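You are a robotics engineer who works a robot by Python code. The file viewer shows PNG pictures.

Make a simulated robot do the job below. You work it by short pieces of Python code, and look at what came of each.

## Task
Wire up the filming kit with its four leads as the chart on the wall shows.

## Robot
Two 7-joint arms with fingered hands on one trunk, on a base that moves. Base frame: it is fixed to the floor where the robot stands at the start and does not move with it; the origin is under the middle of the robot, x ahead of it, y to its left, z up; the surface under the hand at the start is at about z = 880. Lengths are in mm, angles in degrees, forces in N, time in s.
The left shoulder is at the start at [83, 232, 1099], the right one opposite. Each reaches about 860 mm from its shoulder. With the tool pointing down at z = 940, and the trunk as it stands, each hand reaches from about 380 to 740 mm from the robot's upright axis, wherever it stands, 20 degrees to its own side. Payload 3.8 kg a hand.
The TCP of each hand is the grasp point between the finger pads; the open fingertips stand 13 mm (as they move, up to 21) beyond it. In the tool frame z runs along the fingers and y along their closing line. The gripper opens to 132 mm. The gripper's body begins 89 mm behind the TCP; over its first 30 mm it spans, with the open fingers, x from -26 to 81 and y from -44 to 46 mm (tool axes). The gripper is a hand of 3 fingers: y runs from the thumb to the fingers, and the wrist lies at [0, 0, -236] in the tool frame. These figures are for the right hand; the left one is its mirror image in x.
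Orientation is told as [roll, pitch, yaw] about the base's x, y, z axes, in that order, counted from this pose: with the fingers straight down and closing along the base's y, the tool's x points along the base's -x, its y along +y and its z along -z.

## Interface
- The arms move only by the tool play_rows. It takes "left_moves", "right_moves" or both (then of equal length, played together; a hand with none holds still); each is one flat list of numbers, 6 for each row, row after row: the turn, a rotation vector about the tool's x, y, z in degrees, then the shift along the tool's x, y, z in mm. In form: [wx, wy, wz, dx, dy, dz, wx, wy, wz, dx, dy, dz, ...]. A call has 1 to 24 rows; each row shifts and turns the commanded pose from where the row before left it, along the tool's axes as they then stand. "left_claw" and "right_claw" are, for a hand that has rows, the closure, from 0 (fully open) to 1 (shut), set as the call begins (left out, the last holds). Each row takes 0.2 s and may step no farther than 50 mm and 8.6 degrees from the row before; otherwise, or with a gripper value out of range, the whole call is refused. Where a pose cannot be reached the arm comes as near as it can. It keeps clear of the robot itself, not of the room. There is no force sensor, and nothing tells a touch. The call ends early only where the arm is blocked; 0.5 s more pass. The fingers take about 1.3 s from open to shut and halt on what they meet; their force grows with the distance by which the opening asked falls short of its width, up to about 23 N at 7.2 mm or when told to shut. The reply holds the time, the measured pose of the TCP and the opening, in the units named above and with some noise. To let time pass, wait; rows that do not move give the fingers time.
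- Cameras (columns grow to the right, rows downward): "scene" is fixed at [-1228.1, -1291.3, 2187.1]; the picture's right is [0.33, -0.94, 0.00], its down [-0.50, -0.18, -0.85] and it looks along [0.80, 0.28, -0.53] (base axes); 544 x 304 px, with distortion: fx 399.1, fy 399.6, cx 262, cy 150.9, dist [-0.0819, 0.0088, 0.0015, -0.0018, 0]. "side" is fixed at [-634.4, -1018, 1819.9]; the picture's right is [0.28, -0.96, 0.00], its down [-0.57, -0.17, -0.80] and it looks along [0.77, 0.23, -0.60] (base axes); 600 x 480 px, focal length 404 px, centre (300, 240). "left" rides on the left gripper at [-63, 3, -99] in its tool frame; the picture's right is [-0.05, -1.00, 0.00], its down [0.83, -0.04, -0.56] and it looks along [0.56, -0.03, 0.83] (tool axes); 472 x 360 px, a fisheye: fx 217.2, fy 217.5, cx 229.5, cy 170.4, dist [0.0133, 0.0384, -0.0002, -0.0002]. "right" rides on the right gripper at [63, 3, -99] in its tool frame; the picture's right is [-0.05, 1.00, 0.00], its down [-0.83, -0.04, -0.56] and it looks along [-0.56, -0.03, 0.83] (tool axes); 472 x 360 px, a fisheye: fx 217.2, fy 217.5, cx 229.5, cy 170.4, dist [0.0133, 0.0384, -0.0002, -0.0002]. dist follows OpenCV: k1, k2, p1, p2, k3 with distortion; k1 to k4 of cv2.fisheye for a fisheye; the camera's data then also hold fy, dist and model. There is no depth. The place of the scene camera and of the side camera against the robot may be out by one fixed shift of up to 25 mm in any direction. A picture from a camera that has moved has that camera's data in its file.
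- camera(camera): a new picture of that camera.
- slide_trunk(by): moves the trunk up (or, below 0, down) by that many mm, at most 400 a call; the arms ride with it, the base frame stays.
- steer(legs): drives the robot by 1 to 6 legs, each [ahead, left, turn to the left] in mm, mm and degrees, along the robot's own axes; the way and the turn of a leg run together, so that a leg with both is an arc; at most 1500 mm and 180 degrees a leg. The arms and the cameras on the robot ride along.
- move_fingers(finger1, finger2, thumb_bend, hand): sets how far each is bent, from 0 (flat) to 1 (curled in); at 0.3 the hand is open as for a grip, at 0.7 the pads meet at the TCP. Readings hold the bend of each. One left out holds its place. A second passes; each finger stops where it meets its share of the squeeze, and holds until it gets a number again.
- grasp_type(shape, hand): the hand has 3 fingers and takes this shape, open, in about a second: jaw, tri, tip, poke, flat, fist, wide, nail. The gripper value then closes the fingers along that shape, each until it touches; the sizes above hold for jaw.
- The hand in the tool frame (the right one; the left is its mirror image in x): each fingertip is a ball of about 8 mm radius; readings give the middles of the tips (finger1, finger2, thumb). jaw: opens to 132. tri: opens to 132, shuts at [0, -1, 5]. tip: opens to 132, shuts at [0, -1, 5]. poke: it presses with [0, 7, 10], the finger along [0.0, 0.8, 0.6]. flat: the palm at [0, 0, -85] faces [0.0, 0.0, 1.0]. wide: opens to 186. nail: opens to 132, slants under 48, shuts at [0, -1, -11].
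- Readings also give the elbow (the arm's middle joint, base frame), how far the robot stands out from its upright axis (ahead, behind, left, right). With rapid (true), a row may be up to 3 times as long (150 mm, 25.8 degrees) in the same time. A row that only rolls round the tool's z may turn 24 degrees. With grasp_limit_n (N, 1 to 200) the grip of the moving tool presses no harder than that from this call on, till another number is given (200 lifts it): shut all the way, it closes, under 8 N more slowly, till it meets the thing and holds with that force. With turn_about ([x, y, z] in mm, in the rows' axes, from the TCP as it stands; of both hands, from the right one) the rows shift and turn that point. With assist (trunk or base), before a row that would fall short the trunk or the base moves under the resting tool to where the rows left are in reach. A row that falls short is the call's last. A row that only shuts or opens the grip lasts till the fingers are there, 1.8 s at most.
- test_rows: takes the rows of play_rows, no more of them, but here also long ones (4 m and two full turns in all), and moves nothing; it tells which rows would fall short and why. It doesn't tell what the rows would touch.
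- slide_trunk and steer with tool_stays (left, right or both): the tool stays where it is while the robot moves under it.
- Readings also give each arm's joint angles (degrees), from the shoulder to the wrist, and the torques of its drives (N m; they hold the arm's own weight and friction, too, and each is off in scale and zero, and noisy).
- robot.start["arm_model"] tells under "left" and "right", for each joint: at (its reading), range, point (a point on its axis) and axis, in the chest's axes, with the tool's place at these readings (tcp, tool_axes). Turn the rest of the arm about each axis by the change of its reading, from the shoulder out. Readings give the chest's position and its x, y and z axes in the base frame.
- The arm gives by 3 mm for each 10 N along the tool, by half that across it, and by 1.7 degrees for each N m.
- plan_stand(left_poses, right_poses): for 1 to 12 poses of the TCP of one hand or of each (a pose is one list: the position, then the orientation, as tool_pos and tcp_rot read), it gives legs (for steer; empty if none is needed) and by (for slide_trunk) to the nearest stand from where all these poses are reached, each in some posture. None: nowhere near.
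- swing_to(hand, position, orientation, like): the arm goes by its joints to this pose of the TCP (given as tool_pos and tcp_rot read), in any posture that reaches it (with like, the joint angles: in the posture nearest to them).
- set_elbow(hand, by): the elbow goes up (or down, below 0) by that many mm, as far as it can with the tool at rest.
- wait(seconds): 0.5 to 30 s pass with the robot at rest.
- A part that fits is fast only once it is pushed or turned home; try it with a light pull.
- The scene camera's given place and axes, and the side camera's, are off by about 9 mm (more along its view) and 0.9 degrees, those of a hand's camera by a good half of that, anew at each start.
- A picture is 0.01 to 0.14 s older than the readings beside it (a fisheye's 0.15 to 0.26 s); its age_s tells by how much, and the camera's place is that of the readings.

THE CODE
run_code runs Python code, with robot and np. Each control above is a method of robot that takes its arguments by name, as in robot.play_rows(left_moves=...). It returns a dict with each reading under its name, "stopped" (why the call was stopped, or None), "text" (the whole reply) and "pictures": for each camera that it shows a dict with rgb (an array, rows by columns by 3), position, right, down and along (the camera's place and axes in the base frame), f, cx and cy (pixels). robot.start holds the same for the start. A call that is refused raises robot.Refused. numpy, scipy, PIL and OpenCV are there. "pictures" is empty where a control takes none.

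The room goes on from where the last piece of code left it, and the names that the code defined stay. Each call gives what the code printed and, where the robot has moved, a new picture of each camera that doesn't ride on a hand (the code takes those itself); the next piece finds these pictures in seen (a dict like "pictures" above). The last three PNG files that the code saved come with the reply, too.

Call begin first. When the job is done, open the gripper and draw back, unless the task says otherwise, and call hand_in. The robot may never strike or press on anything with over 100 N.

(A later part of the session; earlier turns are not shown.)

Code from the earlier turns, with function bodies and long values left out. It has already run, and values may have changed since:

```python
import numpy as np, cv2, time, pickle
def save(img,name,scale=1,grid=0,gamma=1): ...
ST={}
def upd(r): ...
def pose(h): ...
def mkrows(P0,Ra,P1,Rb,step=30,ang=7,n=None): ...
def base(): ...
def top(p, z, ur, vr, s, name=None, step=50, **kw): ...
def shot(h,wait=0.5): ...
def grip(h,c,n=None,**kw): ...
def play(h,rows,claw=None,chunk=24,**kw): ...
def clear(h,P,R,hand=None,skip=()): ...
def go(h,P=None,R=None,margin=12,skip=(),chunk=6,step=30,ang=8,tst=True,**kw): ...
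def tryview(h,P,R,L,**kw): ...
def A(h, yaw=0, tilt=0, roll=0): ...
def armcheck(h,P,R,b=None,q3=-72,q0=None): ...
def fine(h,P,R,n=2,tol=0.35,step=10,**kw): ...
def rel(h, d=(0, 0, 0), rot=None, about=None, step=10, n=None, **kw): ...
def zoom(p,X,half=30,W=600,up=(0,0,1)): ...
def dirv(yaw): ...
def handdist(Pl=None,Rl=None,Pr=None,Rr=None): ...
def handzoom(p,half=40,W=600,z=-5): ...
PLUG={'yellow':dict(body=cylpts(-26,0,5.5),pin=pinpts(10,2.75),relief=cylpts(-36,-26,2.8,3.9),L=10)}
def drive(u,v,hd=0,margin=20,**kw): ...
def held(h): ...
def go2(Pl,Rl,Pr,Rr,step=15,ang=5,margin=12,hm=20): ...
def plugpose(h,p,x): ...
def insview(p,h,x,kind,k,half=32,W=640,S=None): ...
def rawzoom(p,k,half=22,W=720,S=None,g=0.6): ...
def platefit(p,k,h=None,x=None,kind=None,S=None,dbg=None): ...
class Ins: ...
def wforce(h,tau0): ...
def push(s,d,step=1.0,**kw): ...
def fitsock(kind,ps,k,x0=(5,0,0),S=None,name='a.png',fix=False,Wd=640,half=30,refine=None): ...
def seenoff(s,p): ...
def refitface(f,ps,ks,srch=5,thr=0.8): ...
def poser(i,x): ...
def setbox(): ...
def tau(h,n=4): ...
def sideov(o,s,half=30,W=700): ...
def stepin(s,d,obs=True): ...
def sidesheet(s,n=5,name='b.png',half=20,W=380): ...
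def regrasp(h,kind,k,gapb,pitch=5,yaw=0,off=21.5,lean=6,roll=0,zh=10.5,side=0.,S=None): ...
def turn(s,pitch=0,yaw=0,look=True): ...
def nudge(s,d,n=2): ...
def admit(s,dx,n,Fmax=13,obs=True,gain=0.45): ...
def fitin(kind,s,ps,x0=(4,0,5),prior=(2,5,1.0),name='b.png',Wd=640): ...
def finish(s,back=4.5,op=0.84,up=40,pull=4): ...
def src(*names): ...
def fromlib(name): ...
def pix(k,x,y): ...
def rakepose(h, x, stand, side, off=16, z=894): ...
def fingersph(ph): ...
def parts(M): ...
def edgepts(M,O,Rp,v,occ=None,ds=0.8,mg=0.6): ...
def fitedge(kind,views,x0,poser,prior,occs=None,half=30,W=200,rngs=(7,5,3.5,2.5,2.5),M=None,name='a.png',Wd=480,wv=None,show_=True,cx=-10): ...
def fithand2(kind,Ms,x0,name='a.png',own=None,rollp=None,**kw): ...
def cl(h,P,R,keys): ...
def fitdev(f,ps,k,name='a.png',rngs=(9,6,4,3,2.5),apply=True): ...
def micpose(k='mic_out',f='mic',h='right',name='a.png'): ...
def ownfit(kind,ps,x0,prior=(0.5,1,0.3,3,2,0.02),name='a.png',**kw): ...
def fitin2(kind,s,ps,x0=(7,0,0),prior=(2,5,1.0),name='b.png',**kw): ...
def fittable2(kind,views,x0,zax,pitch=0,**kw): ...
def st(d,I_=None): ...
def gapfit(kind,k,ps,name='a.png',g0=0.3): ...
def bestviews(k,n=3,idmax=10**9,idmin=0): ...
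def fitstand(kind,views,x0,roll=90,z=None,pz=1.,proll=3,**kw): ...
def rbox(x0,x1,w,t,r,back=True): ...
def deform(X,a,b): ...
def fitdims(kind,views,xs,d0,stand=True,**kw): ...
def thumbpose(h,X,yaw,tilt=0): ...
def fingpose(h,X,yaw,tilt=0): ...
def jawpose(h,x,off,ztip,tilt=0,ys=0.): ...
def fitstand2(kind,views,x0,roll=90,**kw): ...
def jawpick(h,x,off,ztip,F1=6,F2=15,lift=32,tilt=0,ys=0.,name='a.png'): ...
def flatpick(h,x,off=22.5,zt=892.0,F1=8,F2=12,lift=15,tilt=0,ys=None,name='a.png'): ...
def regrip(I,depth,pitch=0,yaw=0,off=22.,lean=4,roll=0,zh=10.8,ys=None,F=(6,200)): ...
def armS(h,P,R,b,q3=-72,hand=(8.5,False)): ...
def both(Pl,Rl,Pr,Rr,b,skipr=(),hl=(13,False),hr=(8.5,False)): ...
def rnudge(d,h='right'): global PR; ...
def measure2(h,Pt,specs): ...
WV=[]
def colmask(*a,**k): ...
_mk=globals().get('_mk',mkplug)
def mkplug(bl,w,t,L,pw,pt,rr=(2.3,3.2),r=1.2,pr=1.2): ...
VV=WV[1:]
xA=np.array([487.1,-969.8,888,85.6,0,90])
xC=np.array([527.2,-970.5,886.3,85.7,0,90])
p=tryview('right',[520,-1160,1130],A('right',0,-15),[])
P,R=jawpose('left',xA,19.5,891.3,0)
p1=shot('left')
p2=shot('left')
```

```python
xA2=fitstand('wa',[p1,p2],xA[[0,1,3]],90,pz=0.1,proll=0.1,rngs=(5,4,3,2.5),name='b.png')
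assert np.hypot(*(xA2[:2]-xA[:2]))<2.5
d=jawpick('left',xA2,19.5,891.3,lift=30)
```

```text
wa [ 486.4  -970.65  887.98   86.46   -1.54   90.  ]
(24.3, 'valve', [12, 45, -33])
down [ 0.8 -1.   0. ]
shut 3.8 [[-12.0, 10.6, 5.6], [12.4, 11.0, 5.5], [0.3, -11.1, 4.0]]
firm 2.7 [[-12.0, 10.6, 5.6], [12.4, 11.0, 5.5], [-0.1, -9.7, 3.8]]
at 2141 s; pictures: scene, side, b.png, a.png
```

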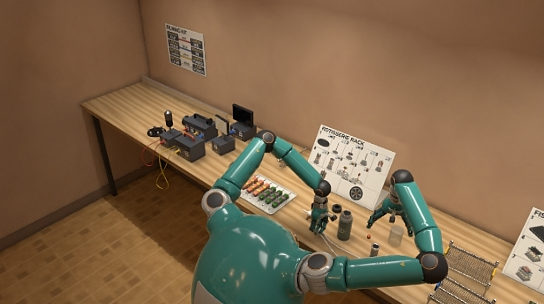

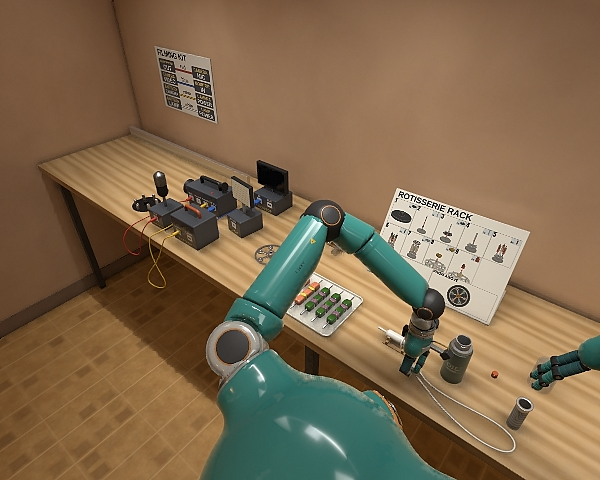

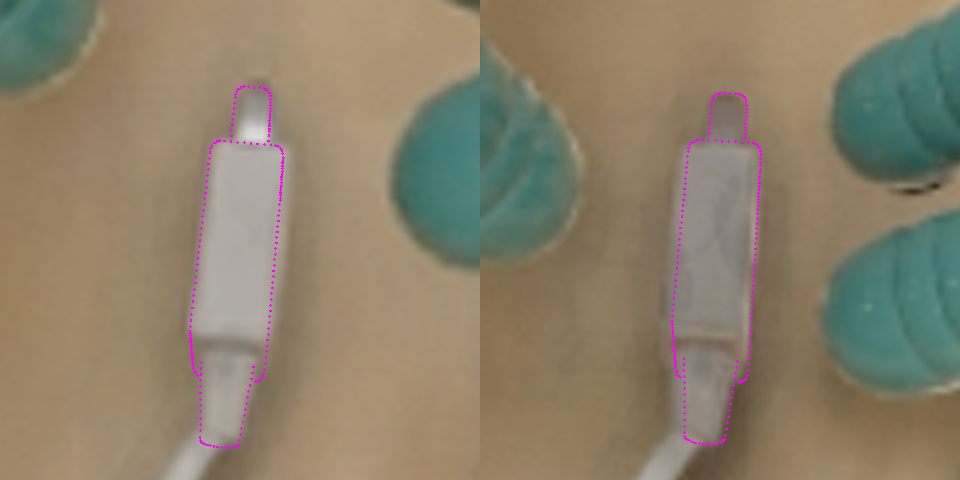

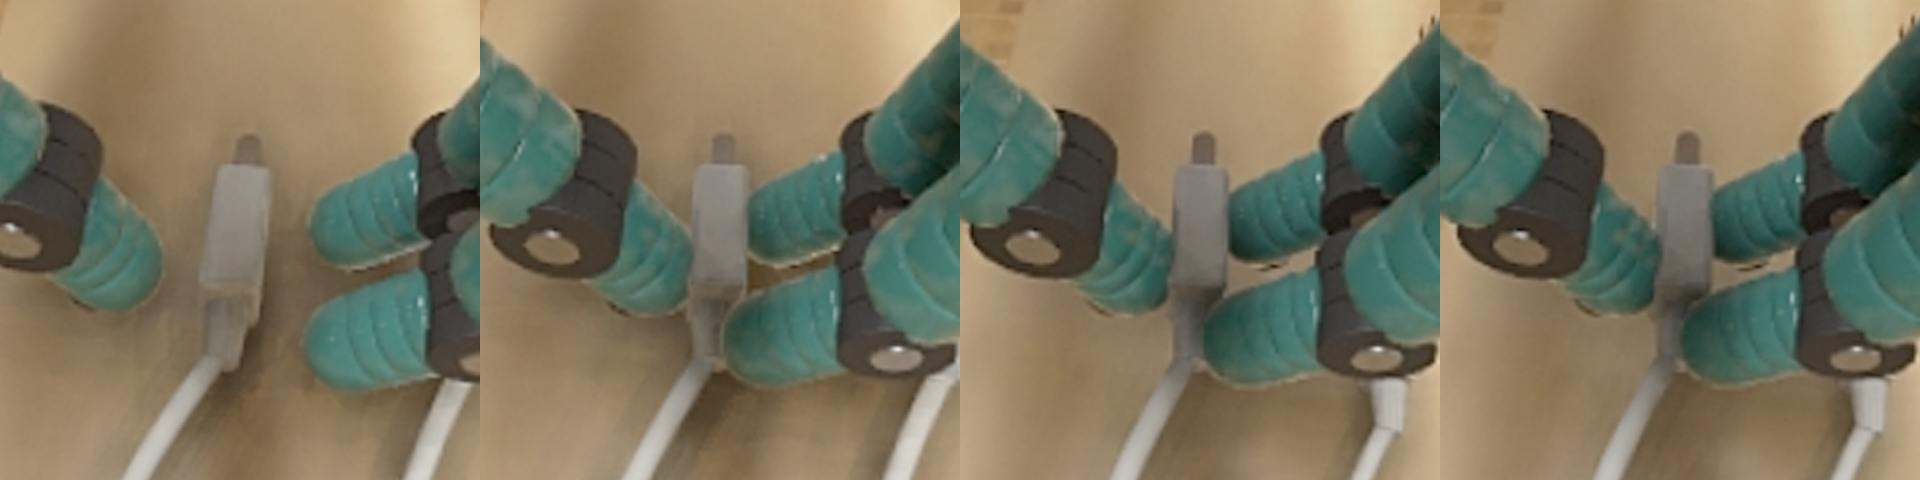

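```python
print(go('left',[475,-930,955],A('left',85,0),step=10)); print(go('left',[465,-800,975],A('left',65,0),step=12),ST['left_opening'],np.round(ST['left_joint angles']))
grip('right',0.82)
p=tryview('right',[500,-1110,1110],A('right',30,-10),[])
top(p,882,(380,660),(-1300,-800),2.5,'a.png'); print(handdist())
```

```text
(37.1, 'table', [12, 10, 4])
(57.6, 'valve', [12, 25, -12]) 2.6 [ 130.   72. -119.  122.  109.  -63.   38.]
719 (83.8, 'bottle', [-12, 16, 4]) [  462. -1130.  1211.] [116, 50, -76, 90, 116, -104, -52] [  395. -1351.  1297.]
184.2
at 2152 s; pictures: scene, side, a.png
```

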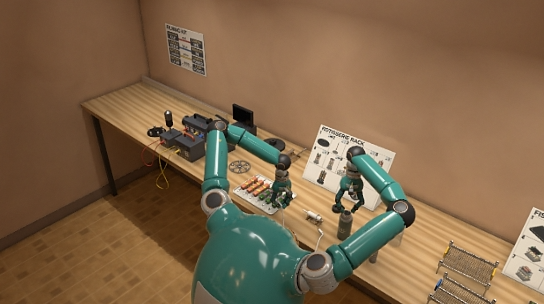

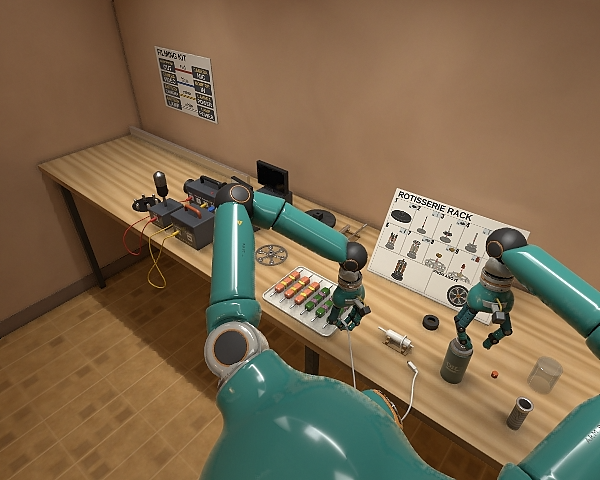

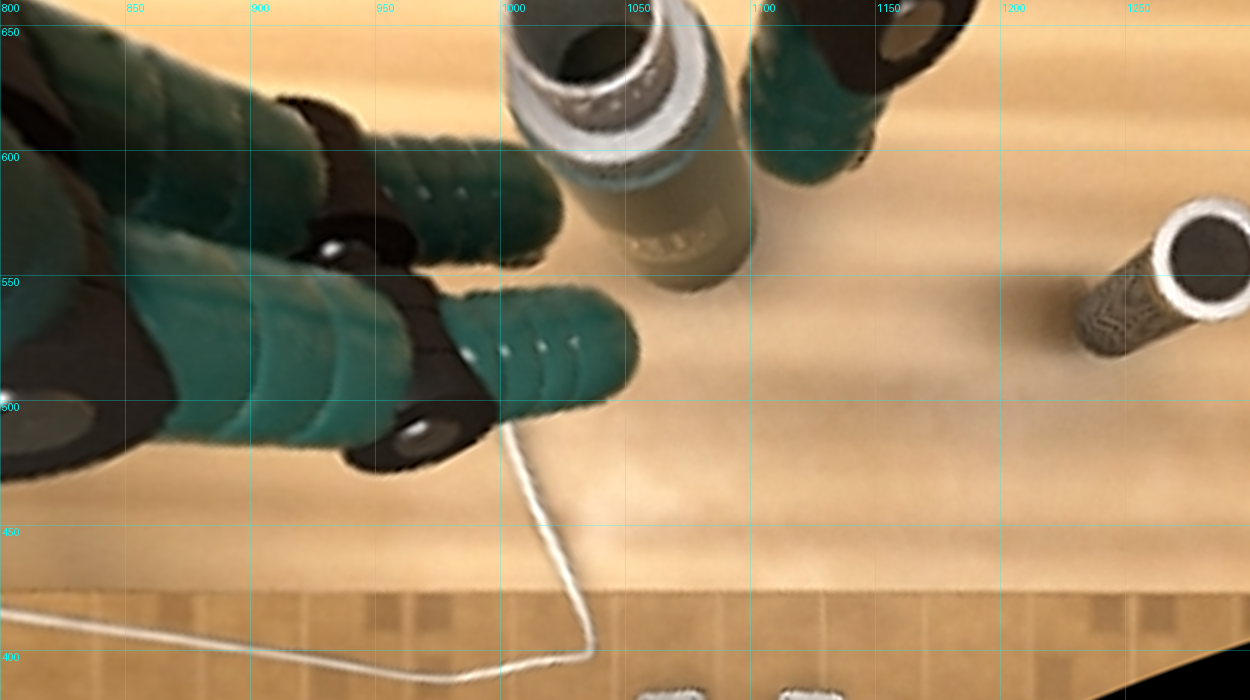

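```python
grip('right',0.55)
CV=[]
for P,R in [([490,-1010,1070],A('right',40,0)),([485,-985,975],A('right',30,10)),([490,-985,960],A('right',65,0))]:
    tryview('right',P,R,CV,margin=10); print(handdist())
X=np.array([518,-985,886.])
save(np.hstack([zoom(p,X,45,600)['rgb'] for p in CV]),'a.png',gamma=1.1)
top(CV[-1],888,(460,580),(-1040,-920),6,'b.png',step=10)
```

```text
720 (49.5, 'bottle', [0, -38, 4]) [  440. -1048.  1161.] [116, 40, -75, 96, 108, -92, -49] [  415. -1300.  1283.]
78.2
721 (32.2, 'bottle', [0, -48, -14]) [  418. -1021.  1056.] [109, 39, -81, 108, 91, -77, -28] [  425. -1304.  1244.]
71.8
722 (29.5, 'bottle', [0, -54, -43]) [  463. -1040.  1054.] [107, 34, -81, 96, 98, -84, -71] [  435. -1278.  1227.]
75.6
at 2158 s; pictures: scene, side, a.png, b.png
```

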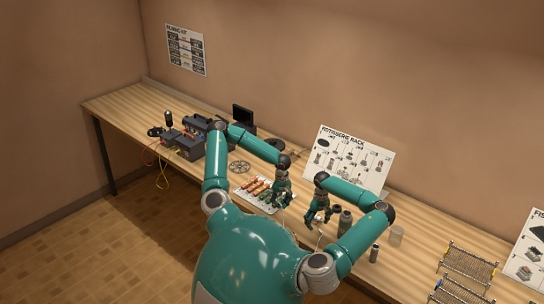

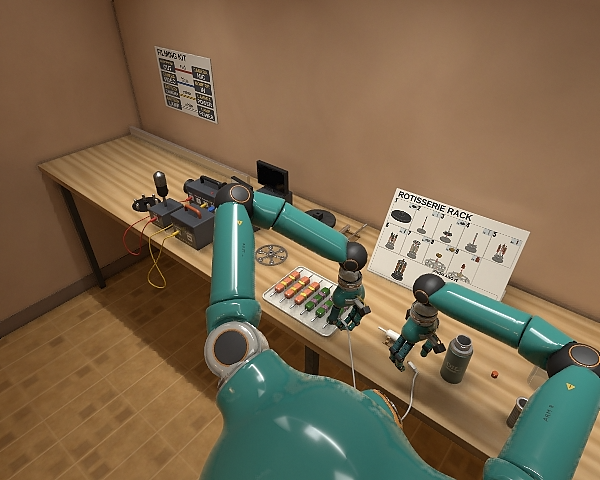

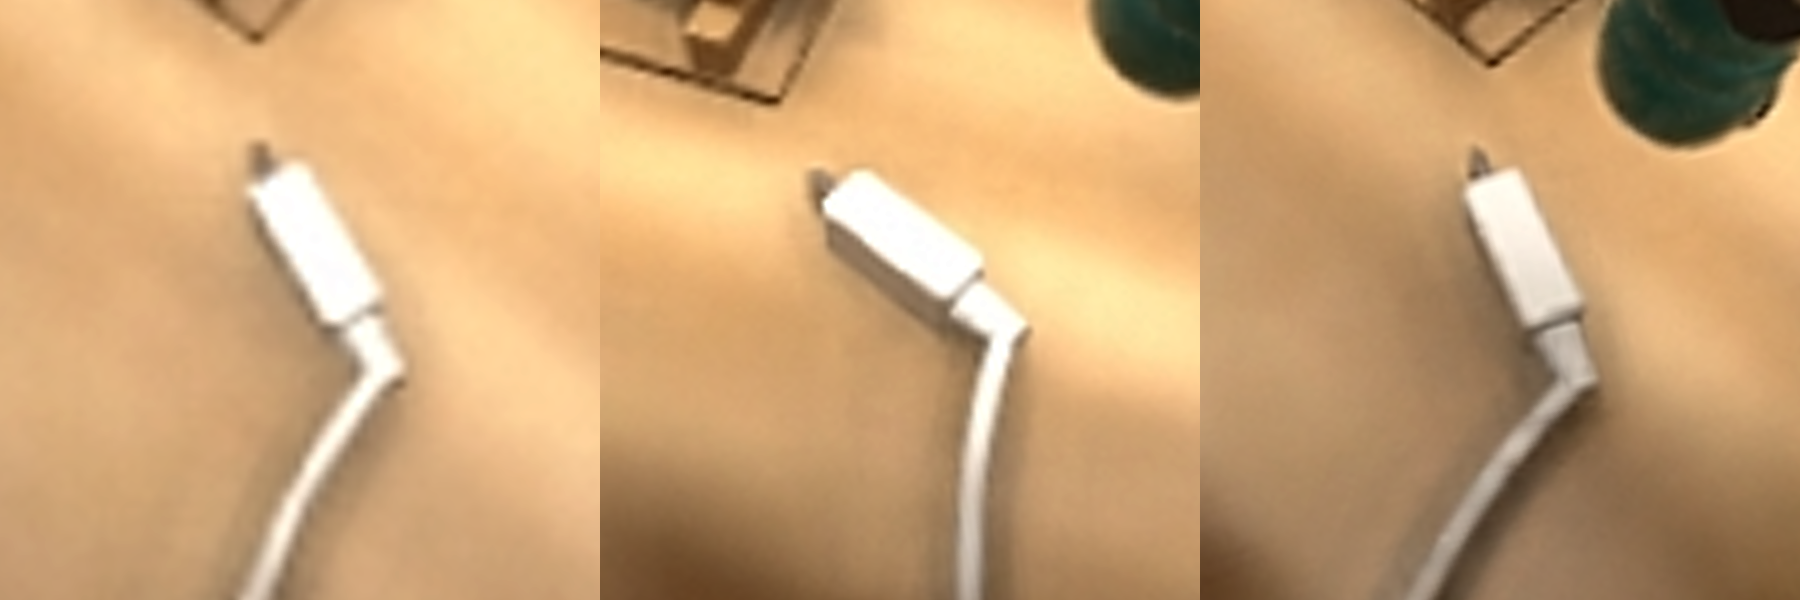

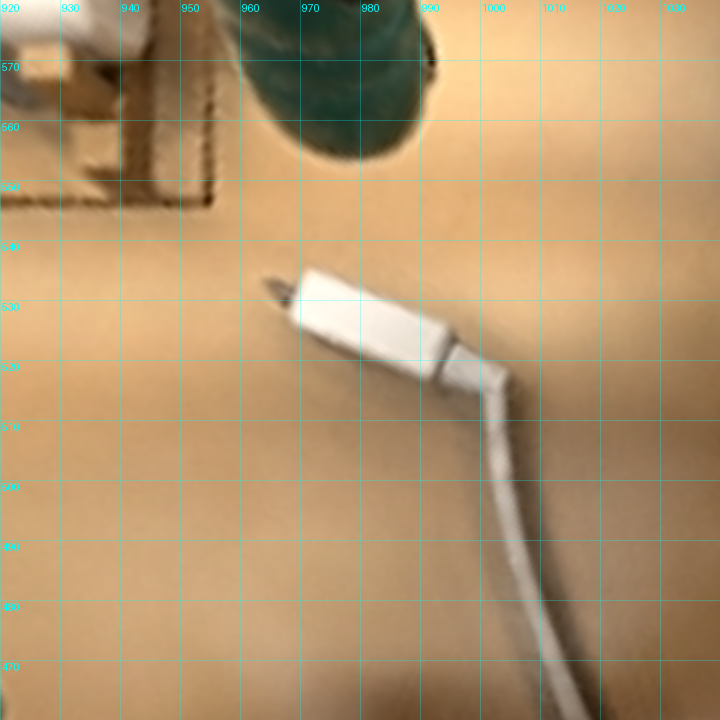

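```python
xC2=fitstand('wc',CV[1:],[529.3,-971.5,68],90,pz=0.1,proll=0.1,rngs=(6,4,3,2.5),name='b.png')
grip('right',0.83)
P,R=jawpose('right',xC2,17,891.2,0); print(clear('right',P,R,skip=('table',)),handdist(Pr=P,Rr=R))
print(go('right',P+[0,0,28],R,margin=8)); p2=shot('right')
xC3=fitstand('wc',[CV[-1],p2],xC2[[0,1,3]],90,pz=0.1,proll=0.1,rngs=(4,3,2.5),name='b.png')
assert np.hypot(*(xC3[:2]-xC2[:2]))<2
d=jawpick('right',xC3,17,891.0,lift=30,F2=12)
```

```text
wc [ 529.35 -971.55  886.34   66.07   -8.16   89.99]
(28.1, 'bottle', [0, -48, -41]) 94.0
(28.1, 'bottle', [0, -48, -41])
wc [ 529.42 -971.2   886.37   67.05   -2.59   89.98]
(28.7, 'bottle', [0, -49, -41])
down [-1.1 -0.9  2.4]
shut 4.6 [[11.2, 11.1, 4.9], [-12.2, 13.0, 6.2], [0.3, -10.1, 5.0]]
firm 2.1 [[12.0, 5.4, 2.6], [-12.2, 5.6, 2.8], [-0.1, -1.6, 0.9]]
at 2170 s; pictures: scene, side, b.png, a.png
```

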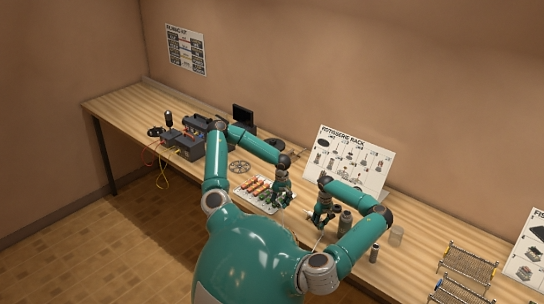

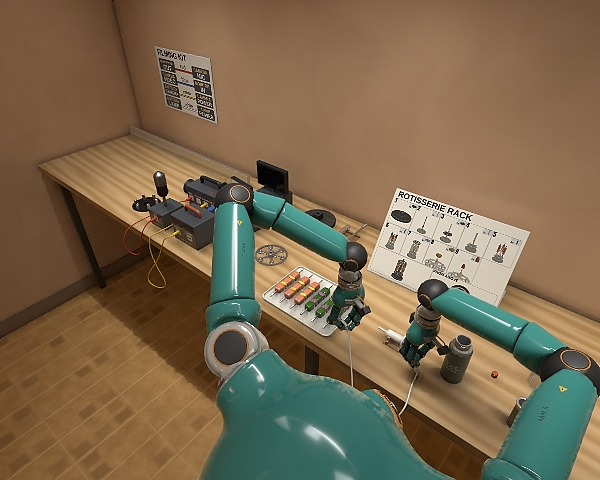

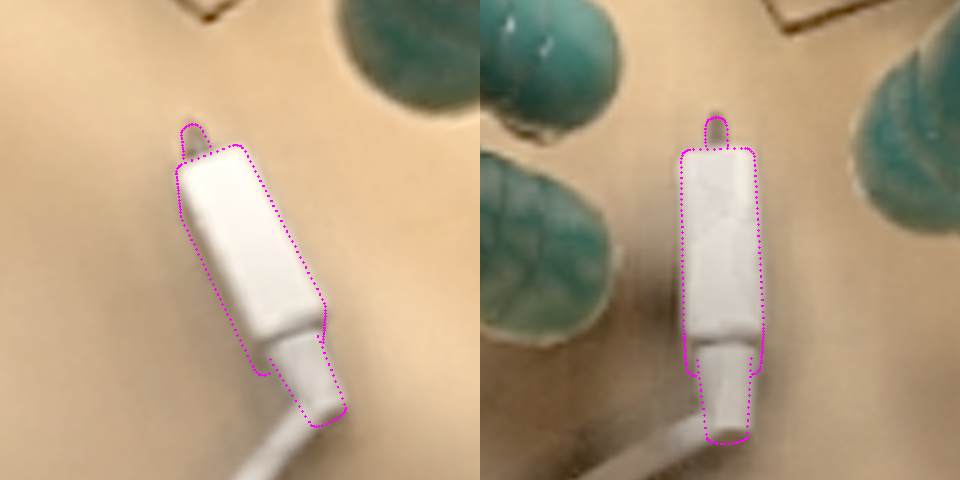

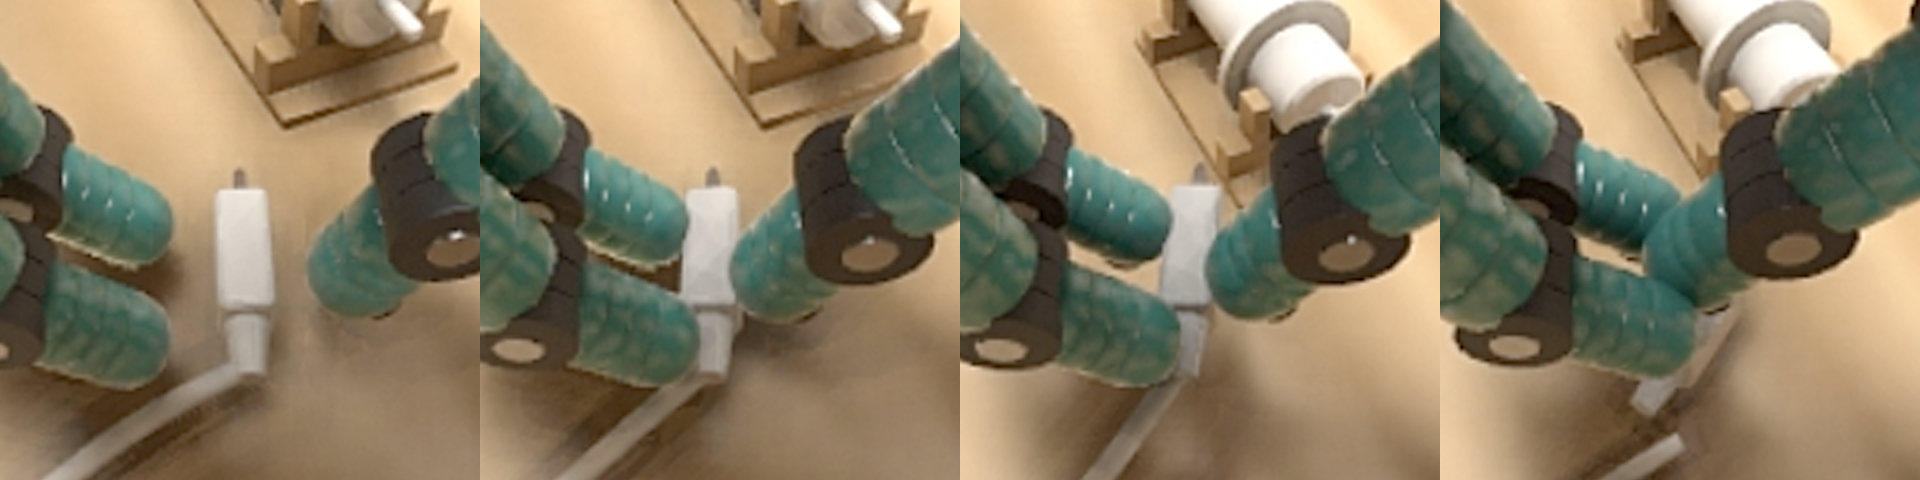

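```python
grip('right',0.55)
CV=[shot('right')]
for P,R in [([505,-985,960],A('right',60,0)),([490,-975,965],A('right',25,10))]:
    tryview('right',P,R,CV,margin=10); print(handdist())
X=np.array([518,-985,886.])
save(np.hstack([zoom(p,X,50,600)['rgb'] for p in CV]),'a.png',gamma=1.1)
top(CV[1],886,(440,580),(-1050,-920),6,'b.png',step=10)
```

```text
732 (25.3, 'bottle', [0, -54, -43]) [  474. -1037.  1051.] [108, 33, -82, 93, 99, -82, -69] [  429. -1273.  1232.]
78.9
733 (24.1, 'bottle', [0, -54, -43]) [  419. -1006.  1048.] [110, 36, -83, 106, 90, -76, -22] [  425. -1285.  1244.]
63.4
at 2178 s; pictures: scene, side, a.png, b.png
```

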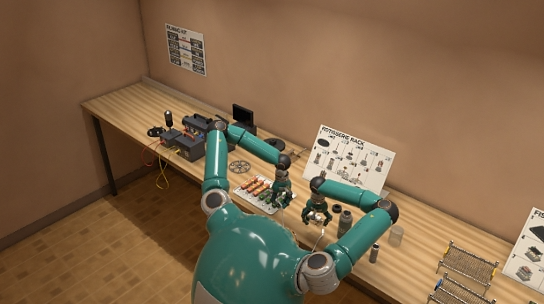

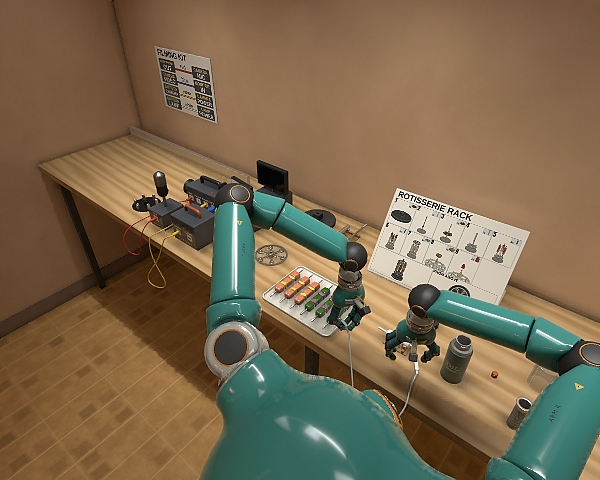

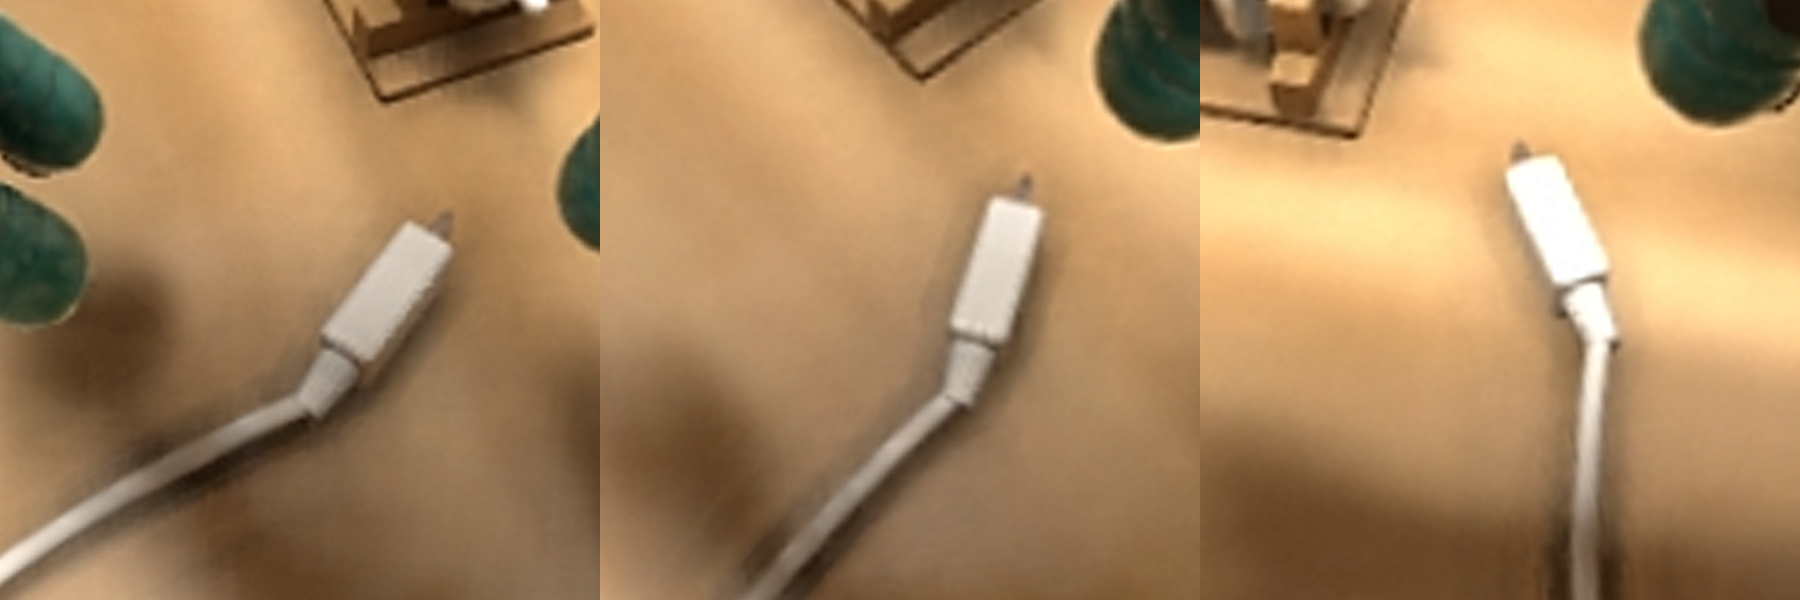

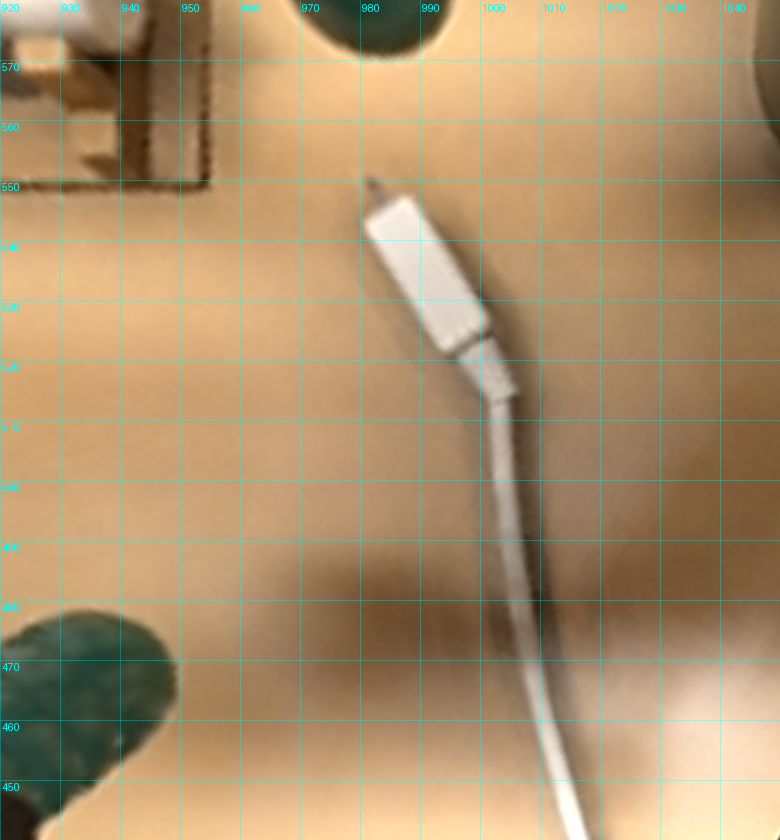

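```python
def touchdown(h,P,R,z0=6.,back=0.8,thr=1.8,maxd=11,dz=1.0):
    p=fine(h,np.asarray(P)+[0,0,z0],R,n=2,step=6); upd(robot.wait(seconds=0.5)); t0=tau(h); Q=np.asarray(P,float)+[0,0,z0]; tot=0
    while tot<maxd:
        play(h,mkrows(Q,R,Q-[0,0,dz],R,1.5,1.0)); Q=Q-[0,0,dz]; tot+=dz; upd(robot.wait(seconds=0.5)); f=wforce(h,t0)
        if f[2]<-thr: break
    print('touch after',tot,'F',f.round(1),'read',pose(h)[0].round(1))
    play(h,mkrows(Q,R,Q+[0,0,back],R,1.5,1.0)); a=shot(h); print('   now',a['toolf'][0].round(1),'aim',np.round(P,1),wforce(h,t0).round(1)); return a,t0
xC2=fitstand('wc',CV,[542.5,-987,33],90,pz=0.1,proll=0.1,rngs=(6,4,3,2.5),name='b.png')
grip('right',0.82)
G=xC2[:2]-dirv(xC2[3])[:2]*17; R=A('right',56,0,0); P=np.r_[G,895.3]
print(clear('right',P,R,skip=('table',)),handdist(Pr=P,Rr=R))
print(go('right',[515,-990,950],R,margin=8)); print(go('right',P+[0,0,20],R,margin=8)); p2=shot('right')
save(handzoom(p2,50,700)['rgb'],'a.png')
```

```text
wc [ 543.45 -985.56  886.24   31.71    5.08   89.98]
(12.8, 'bottle', [0, -49, -41]) 103.3
(19.5, 'bottle', [0, -49, -41])
(12.6, 'bottle', [0, -49, -41])
at 2182 s; pictures: scene, side, b.png, a.png
```

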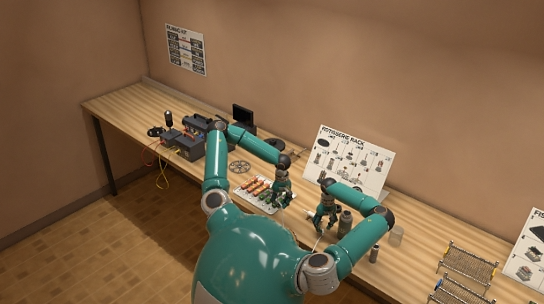

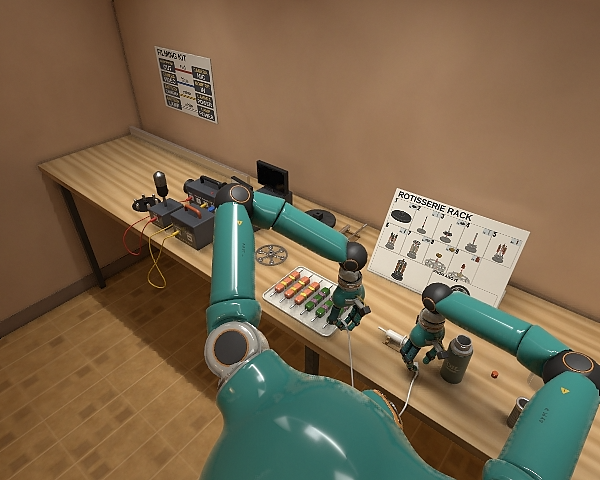

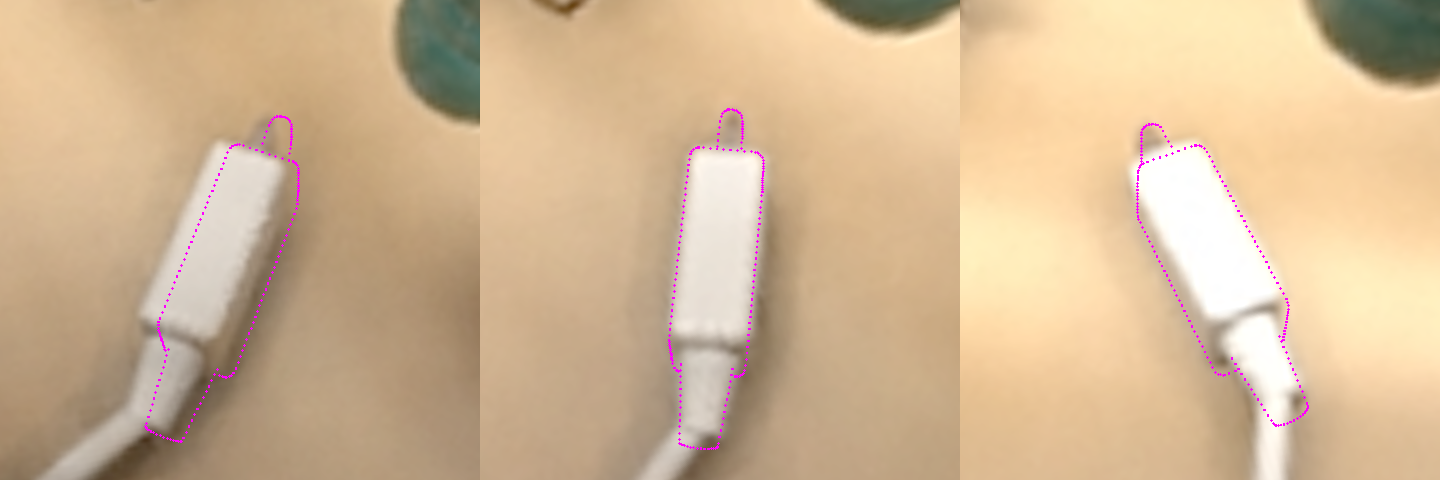

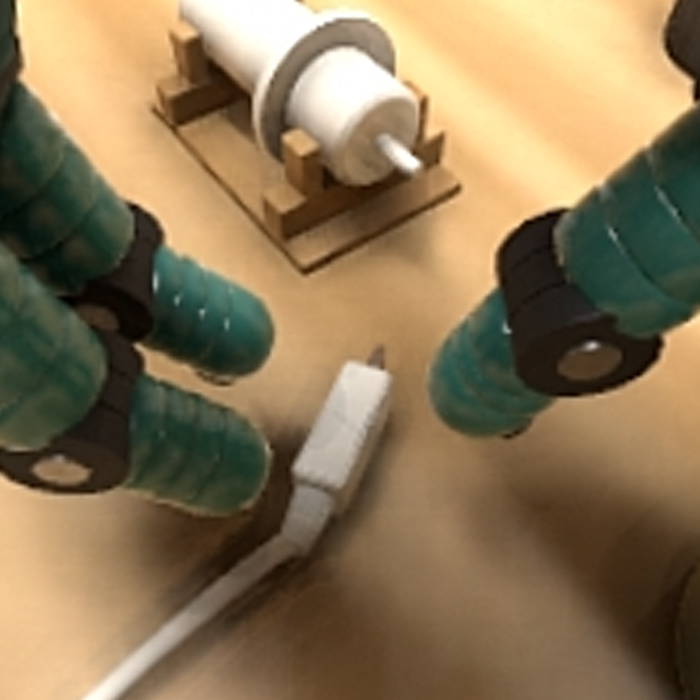

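```python
a,t0=touchdown('right',P,R,z0=5,back=0.6)
grip('right',1.0,grasp_limit_n=6); b=shot('right'); print(ST['right_opening'],ST['right_fingertips'],wforce('right',t0).round(1))
save(np.hstack([handzoom(p,38,600)['rgb'] for p in (a,b)]),'a.png')
```

```text
touch after 8.0 F [ 0.1 -0.2 -2.4] read [ 528.5 -992.5  893.9]
   now [ 527.9 -992.7  895.1] aim [ 529.  -994.5  895.3] [ 0.   0.1 -0. ]
5.2 [[11.9, 13.1, 4.8], [-12.4, 10.0, 4.9], [0.5, -12.1, 4.0]] [-0.1  0.1 -1.4]
at 2198 s; pictures: scene, side, a.png
```

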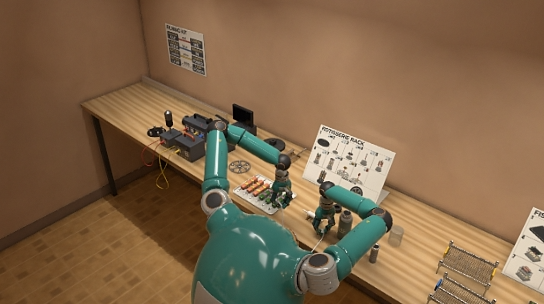

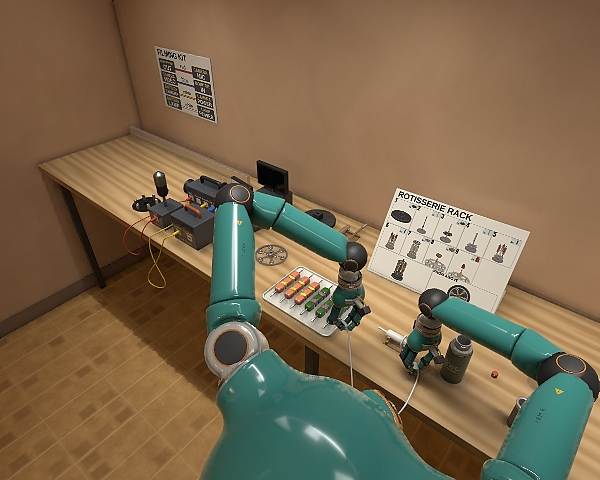

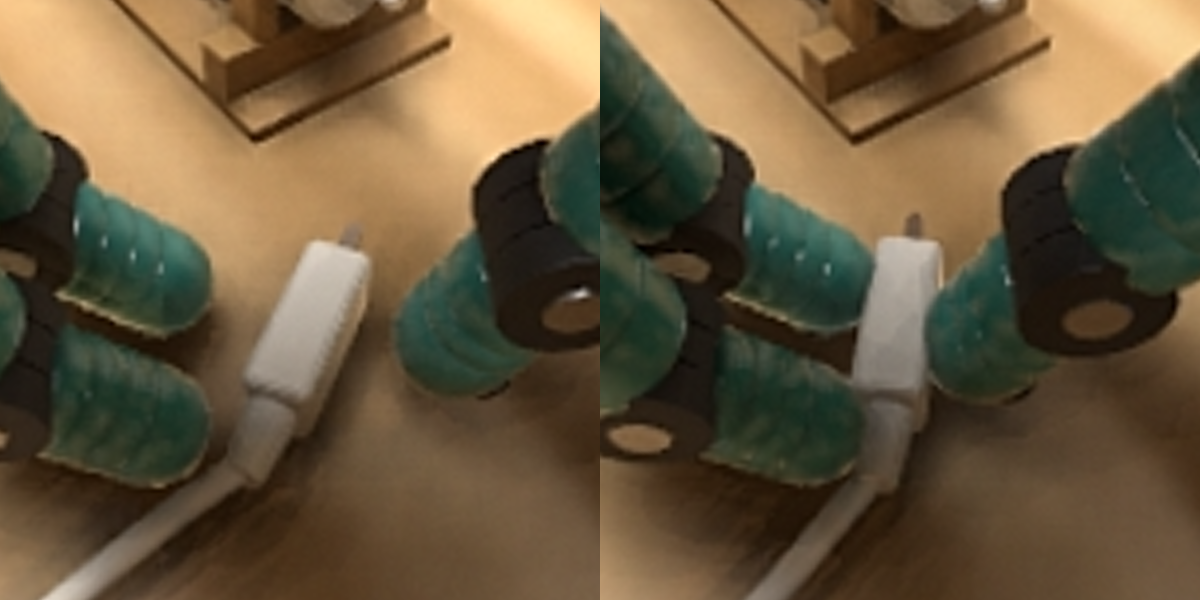

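```python
rel('right',[0,0,12],step=4); a=shot('right'); print(ST['right_opening'],ST['right_fingertips'])
grip('right',1.0,grasp_limit_n=8); b=shot('right',1.5); print(ST['right_opening'],ST['right_fingertips'])
c=shot('right',3); print(ST['right_opening'],ST['right_fingertips'])
save(np.hstack([handzoom(p,38,600)['rgb'] for p in (a,b,c)]),'a.png')
```

```text
6.4 [[12.3, 12.1, 5.5], [-12.4, 10.0, 4.9], [-0.7, -11.3, 3.8]]
5.3 [[12.3, 12.1, 5.5], [-12.4, 10.0, 4.9], [-0.7, -11.3, 3.8]]
5.3 [[12.3, 12.1, 5.5], [-12.4, 10.0, 4.9], [-0.7, -11.3, 3.8]]
at 2205 s; pictures: scene, side, a.png
```

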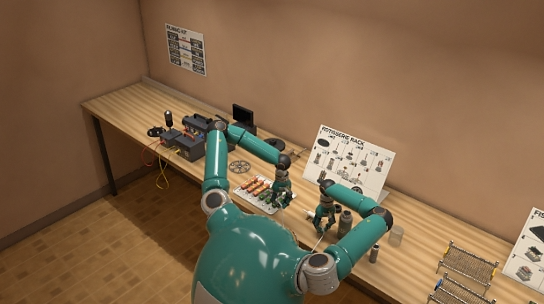

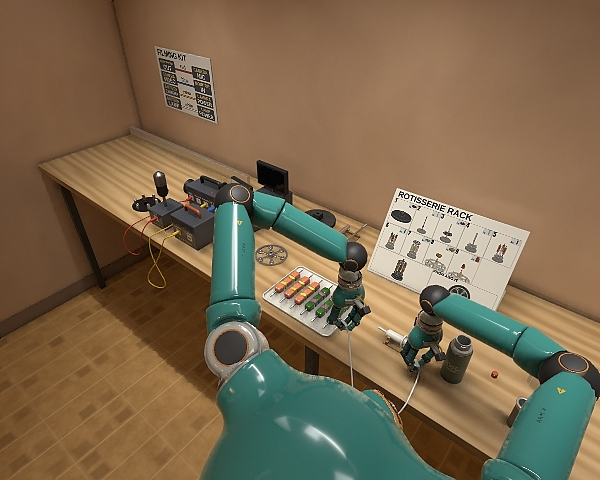

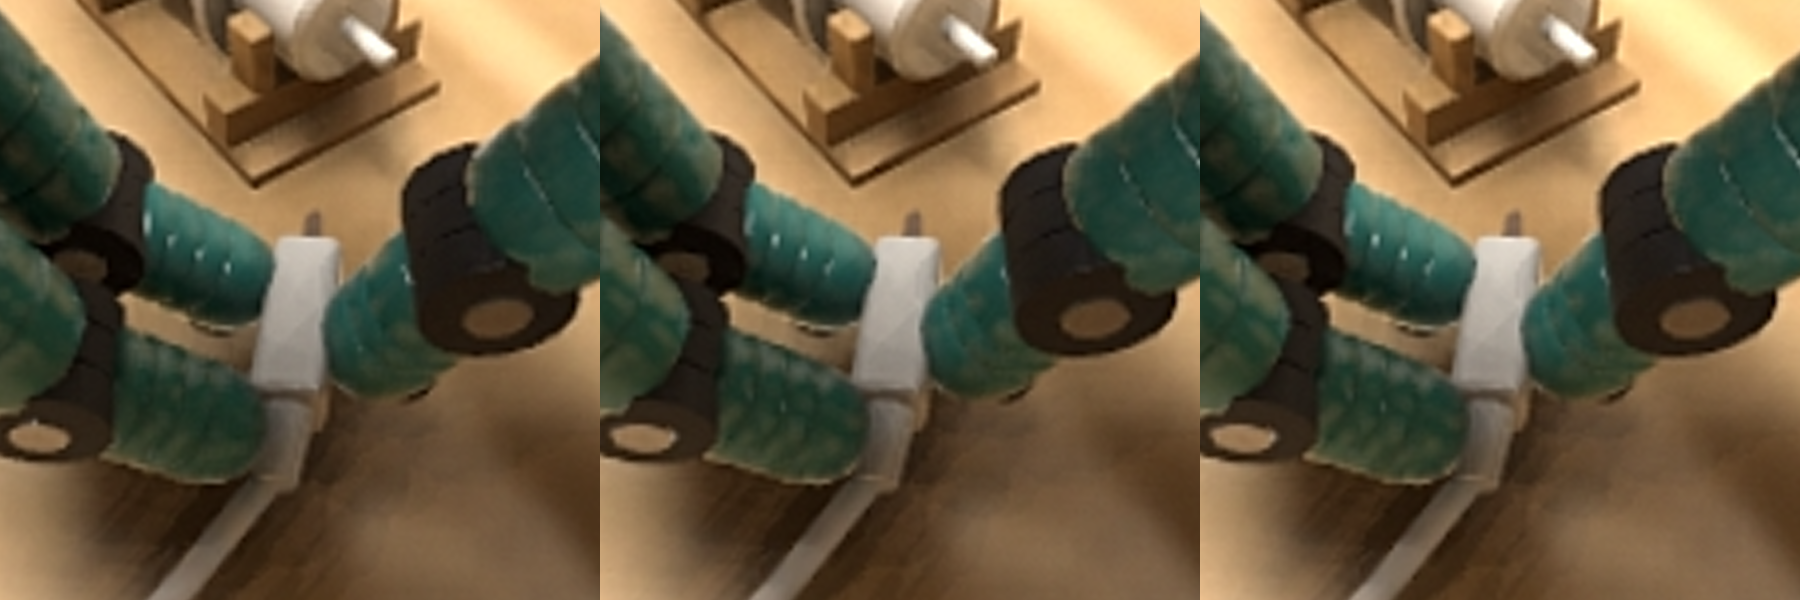

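```python
print(go('right',[505,-985,935],A('right',52,0),step=8,margin=8)); print(go('right',[455,-1010,965],A('right',30,0),step=10))
print(go2([470,-870,975],A('left',10,0),[470,-1080,975],A('right',0,0),step=10,ang=4,hm=12)); print(ST['left_opening'],ST['right_opening'])
drive(-20,-1000,0); print(ST['left_opening'],ST['right_opening'],pose('left')[0].round(),pose('right')[0].round())
drive(-20,-700,0); print(ST['left_opening'],ST['right_opening'])
drive(-20,-345,0); print(ST['left_opening'],ST['right_opening'],base(),pose('left')[0].round(),pose('right')[0].round())
a=shot('left'); b=shot('right',0)
save(np.hstack([handzoom(p,60,700)['rgb'] for p in (a,b)]),'a.png')
```

```text
(15.5, 'bottle', [0, -48, -41])
(26.9, 'bottle', [0, -48, -41])
89.8
2.4 5.4
2.4 5.4 [ 386. -861.  974.] [  384. -1071.   975.]
2.4 5.4
2.3 5.5 [ -20.07950062 -341.70997008   -0.1       ] [ 381. -201.  974.] [ 382. -411.  975.]
at 2222 s; pictures: scene, side, a.png
```

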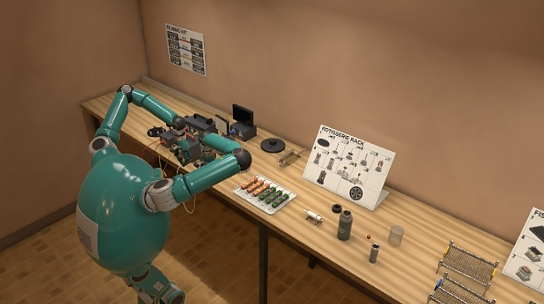

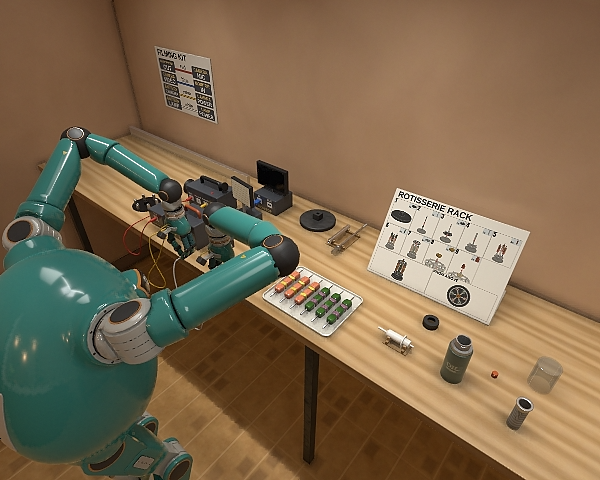

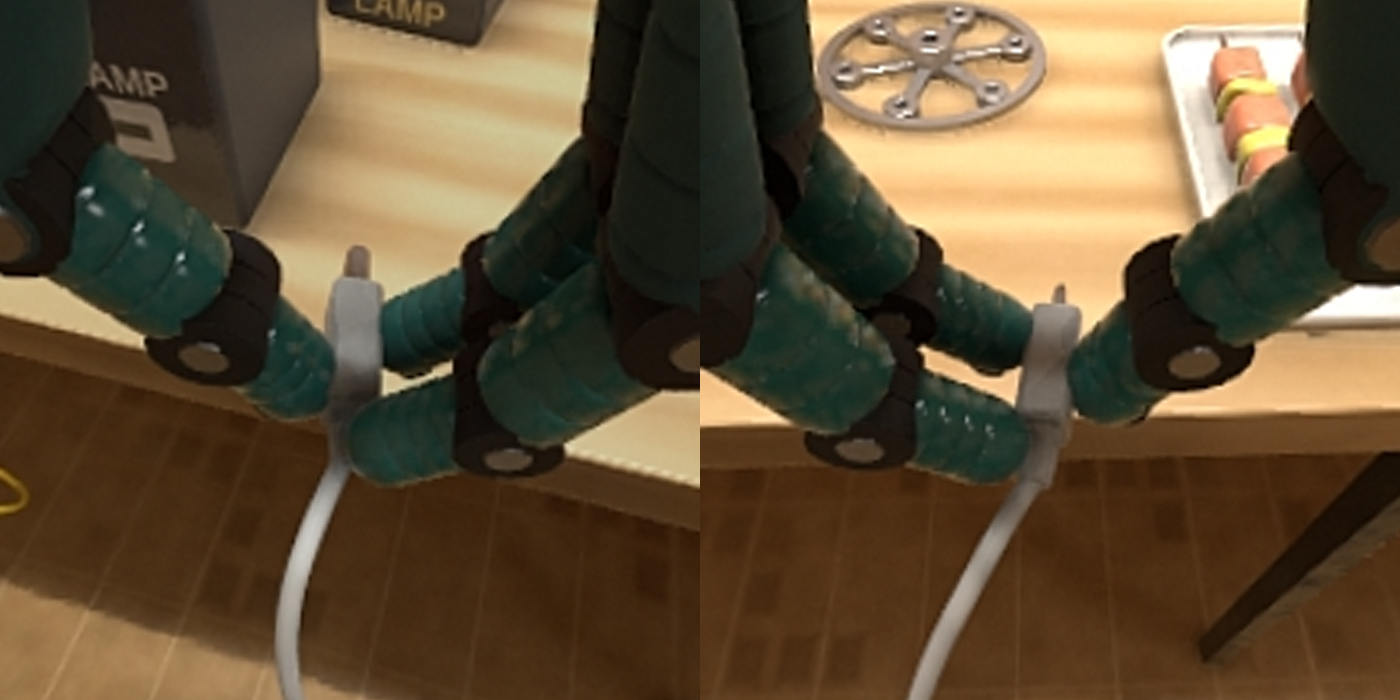

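```python
drive(40,-400,0,tool_stays='both'); print(base())
for P in ([505,-335,904],[505,-320,904]):
    R=A('left',0,0,50); print(clear('left',P,R,skip=('table',)),clear('left',P,R),armcheck('left',P,R))
print(go2([385,-290,960],A('left',0,0,25),[385,-450,965],A('right',0,0,-30),step=10,ang=4,hm=12)); print(ST['left_opening'],ST['right_opening'])
print(go2([395,-335,935],A('left',0,0,50),[385,-470,960],A('right',0,0,-60),step=10,ang=4,hm=12)); print(ST['left_opening'],ST['right_opening'],np.round(ST['left_joint angles']),np.round(ST['right_joint angles']))
a=shot('left'); b=shot('right',0)
save(np.hstack([handzoom(p,60,700)['rgb'] for p in (a,b)]),'a.png')
```

```text
[  45.22569872 -396.77021836    0.        ]
(18.6, 'bath', [0, 0, -236]) (3.1, 'table', [0, -48, -41]) ([74, 64, -72, 101, 124, -41, -60], np.float64(0.0), [312.0, 62.0, 1129.0], 14, 'bath')
(8.7, 'bath', [0, 0, -236]) (3.1, 'table', [0, -48, -41]) ([73, 66, -72, 101, 126, -42, -63], np.float64(0.0), [305.0, 70.0, 1132.0], 4, 'bath')
89.3
2.3 5.5
96.6
2.0 5.6 [ 91.  77. -96. 128. 123. -22. -51.] [ 60.  80. -63. 129. 126. -30. -58.]
at 2232 s; pictures: scene, side, a.png
```

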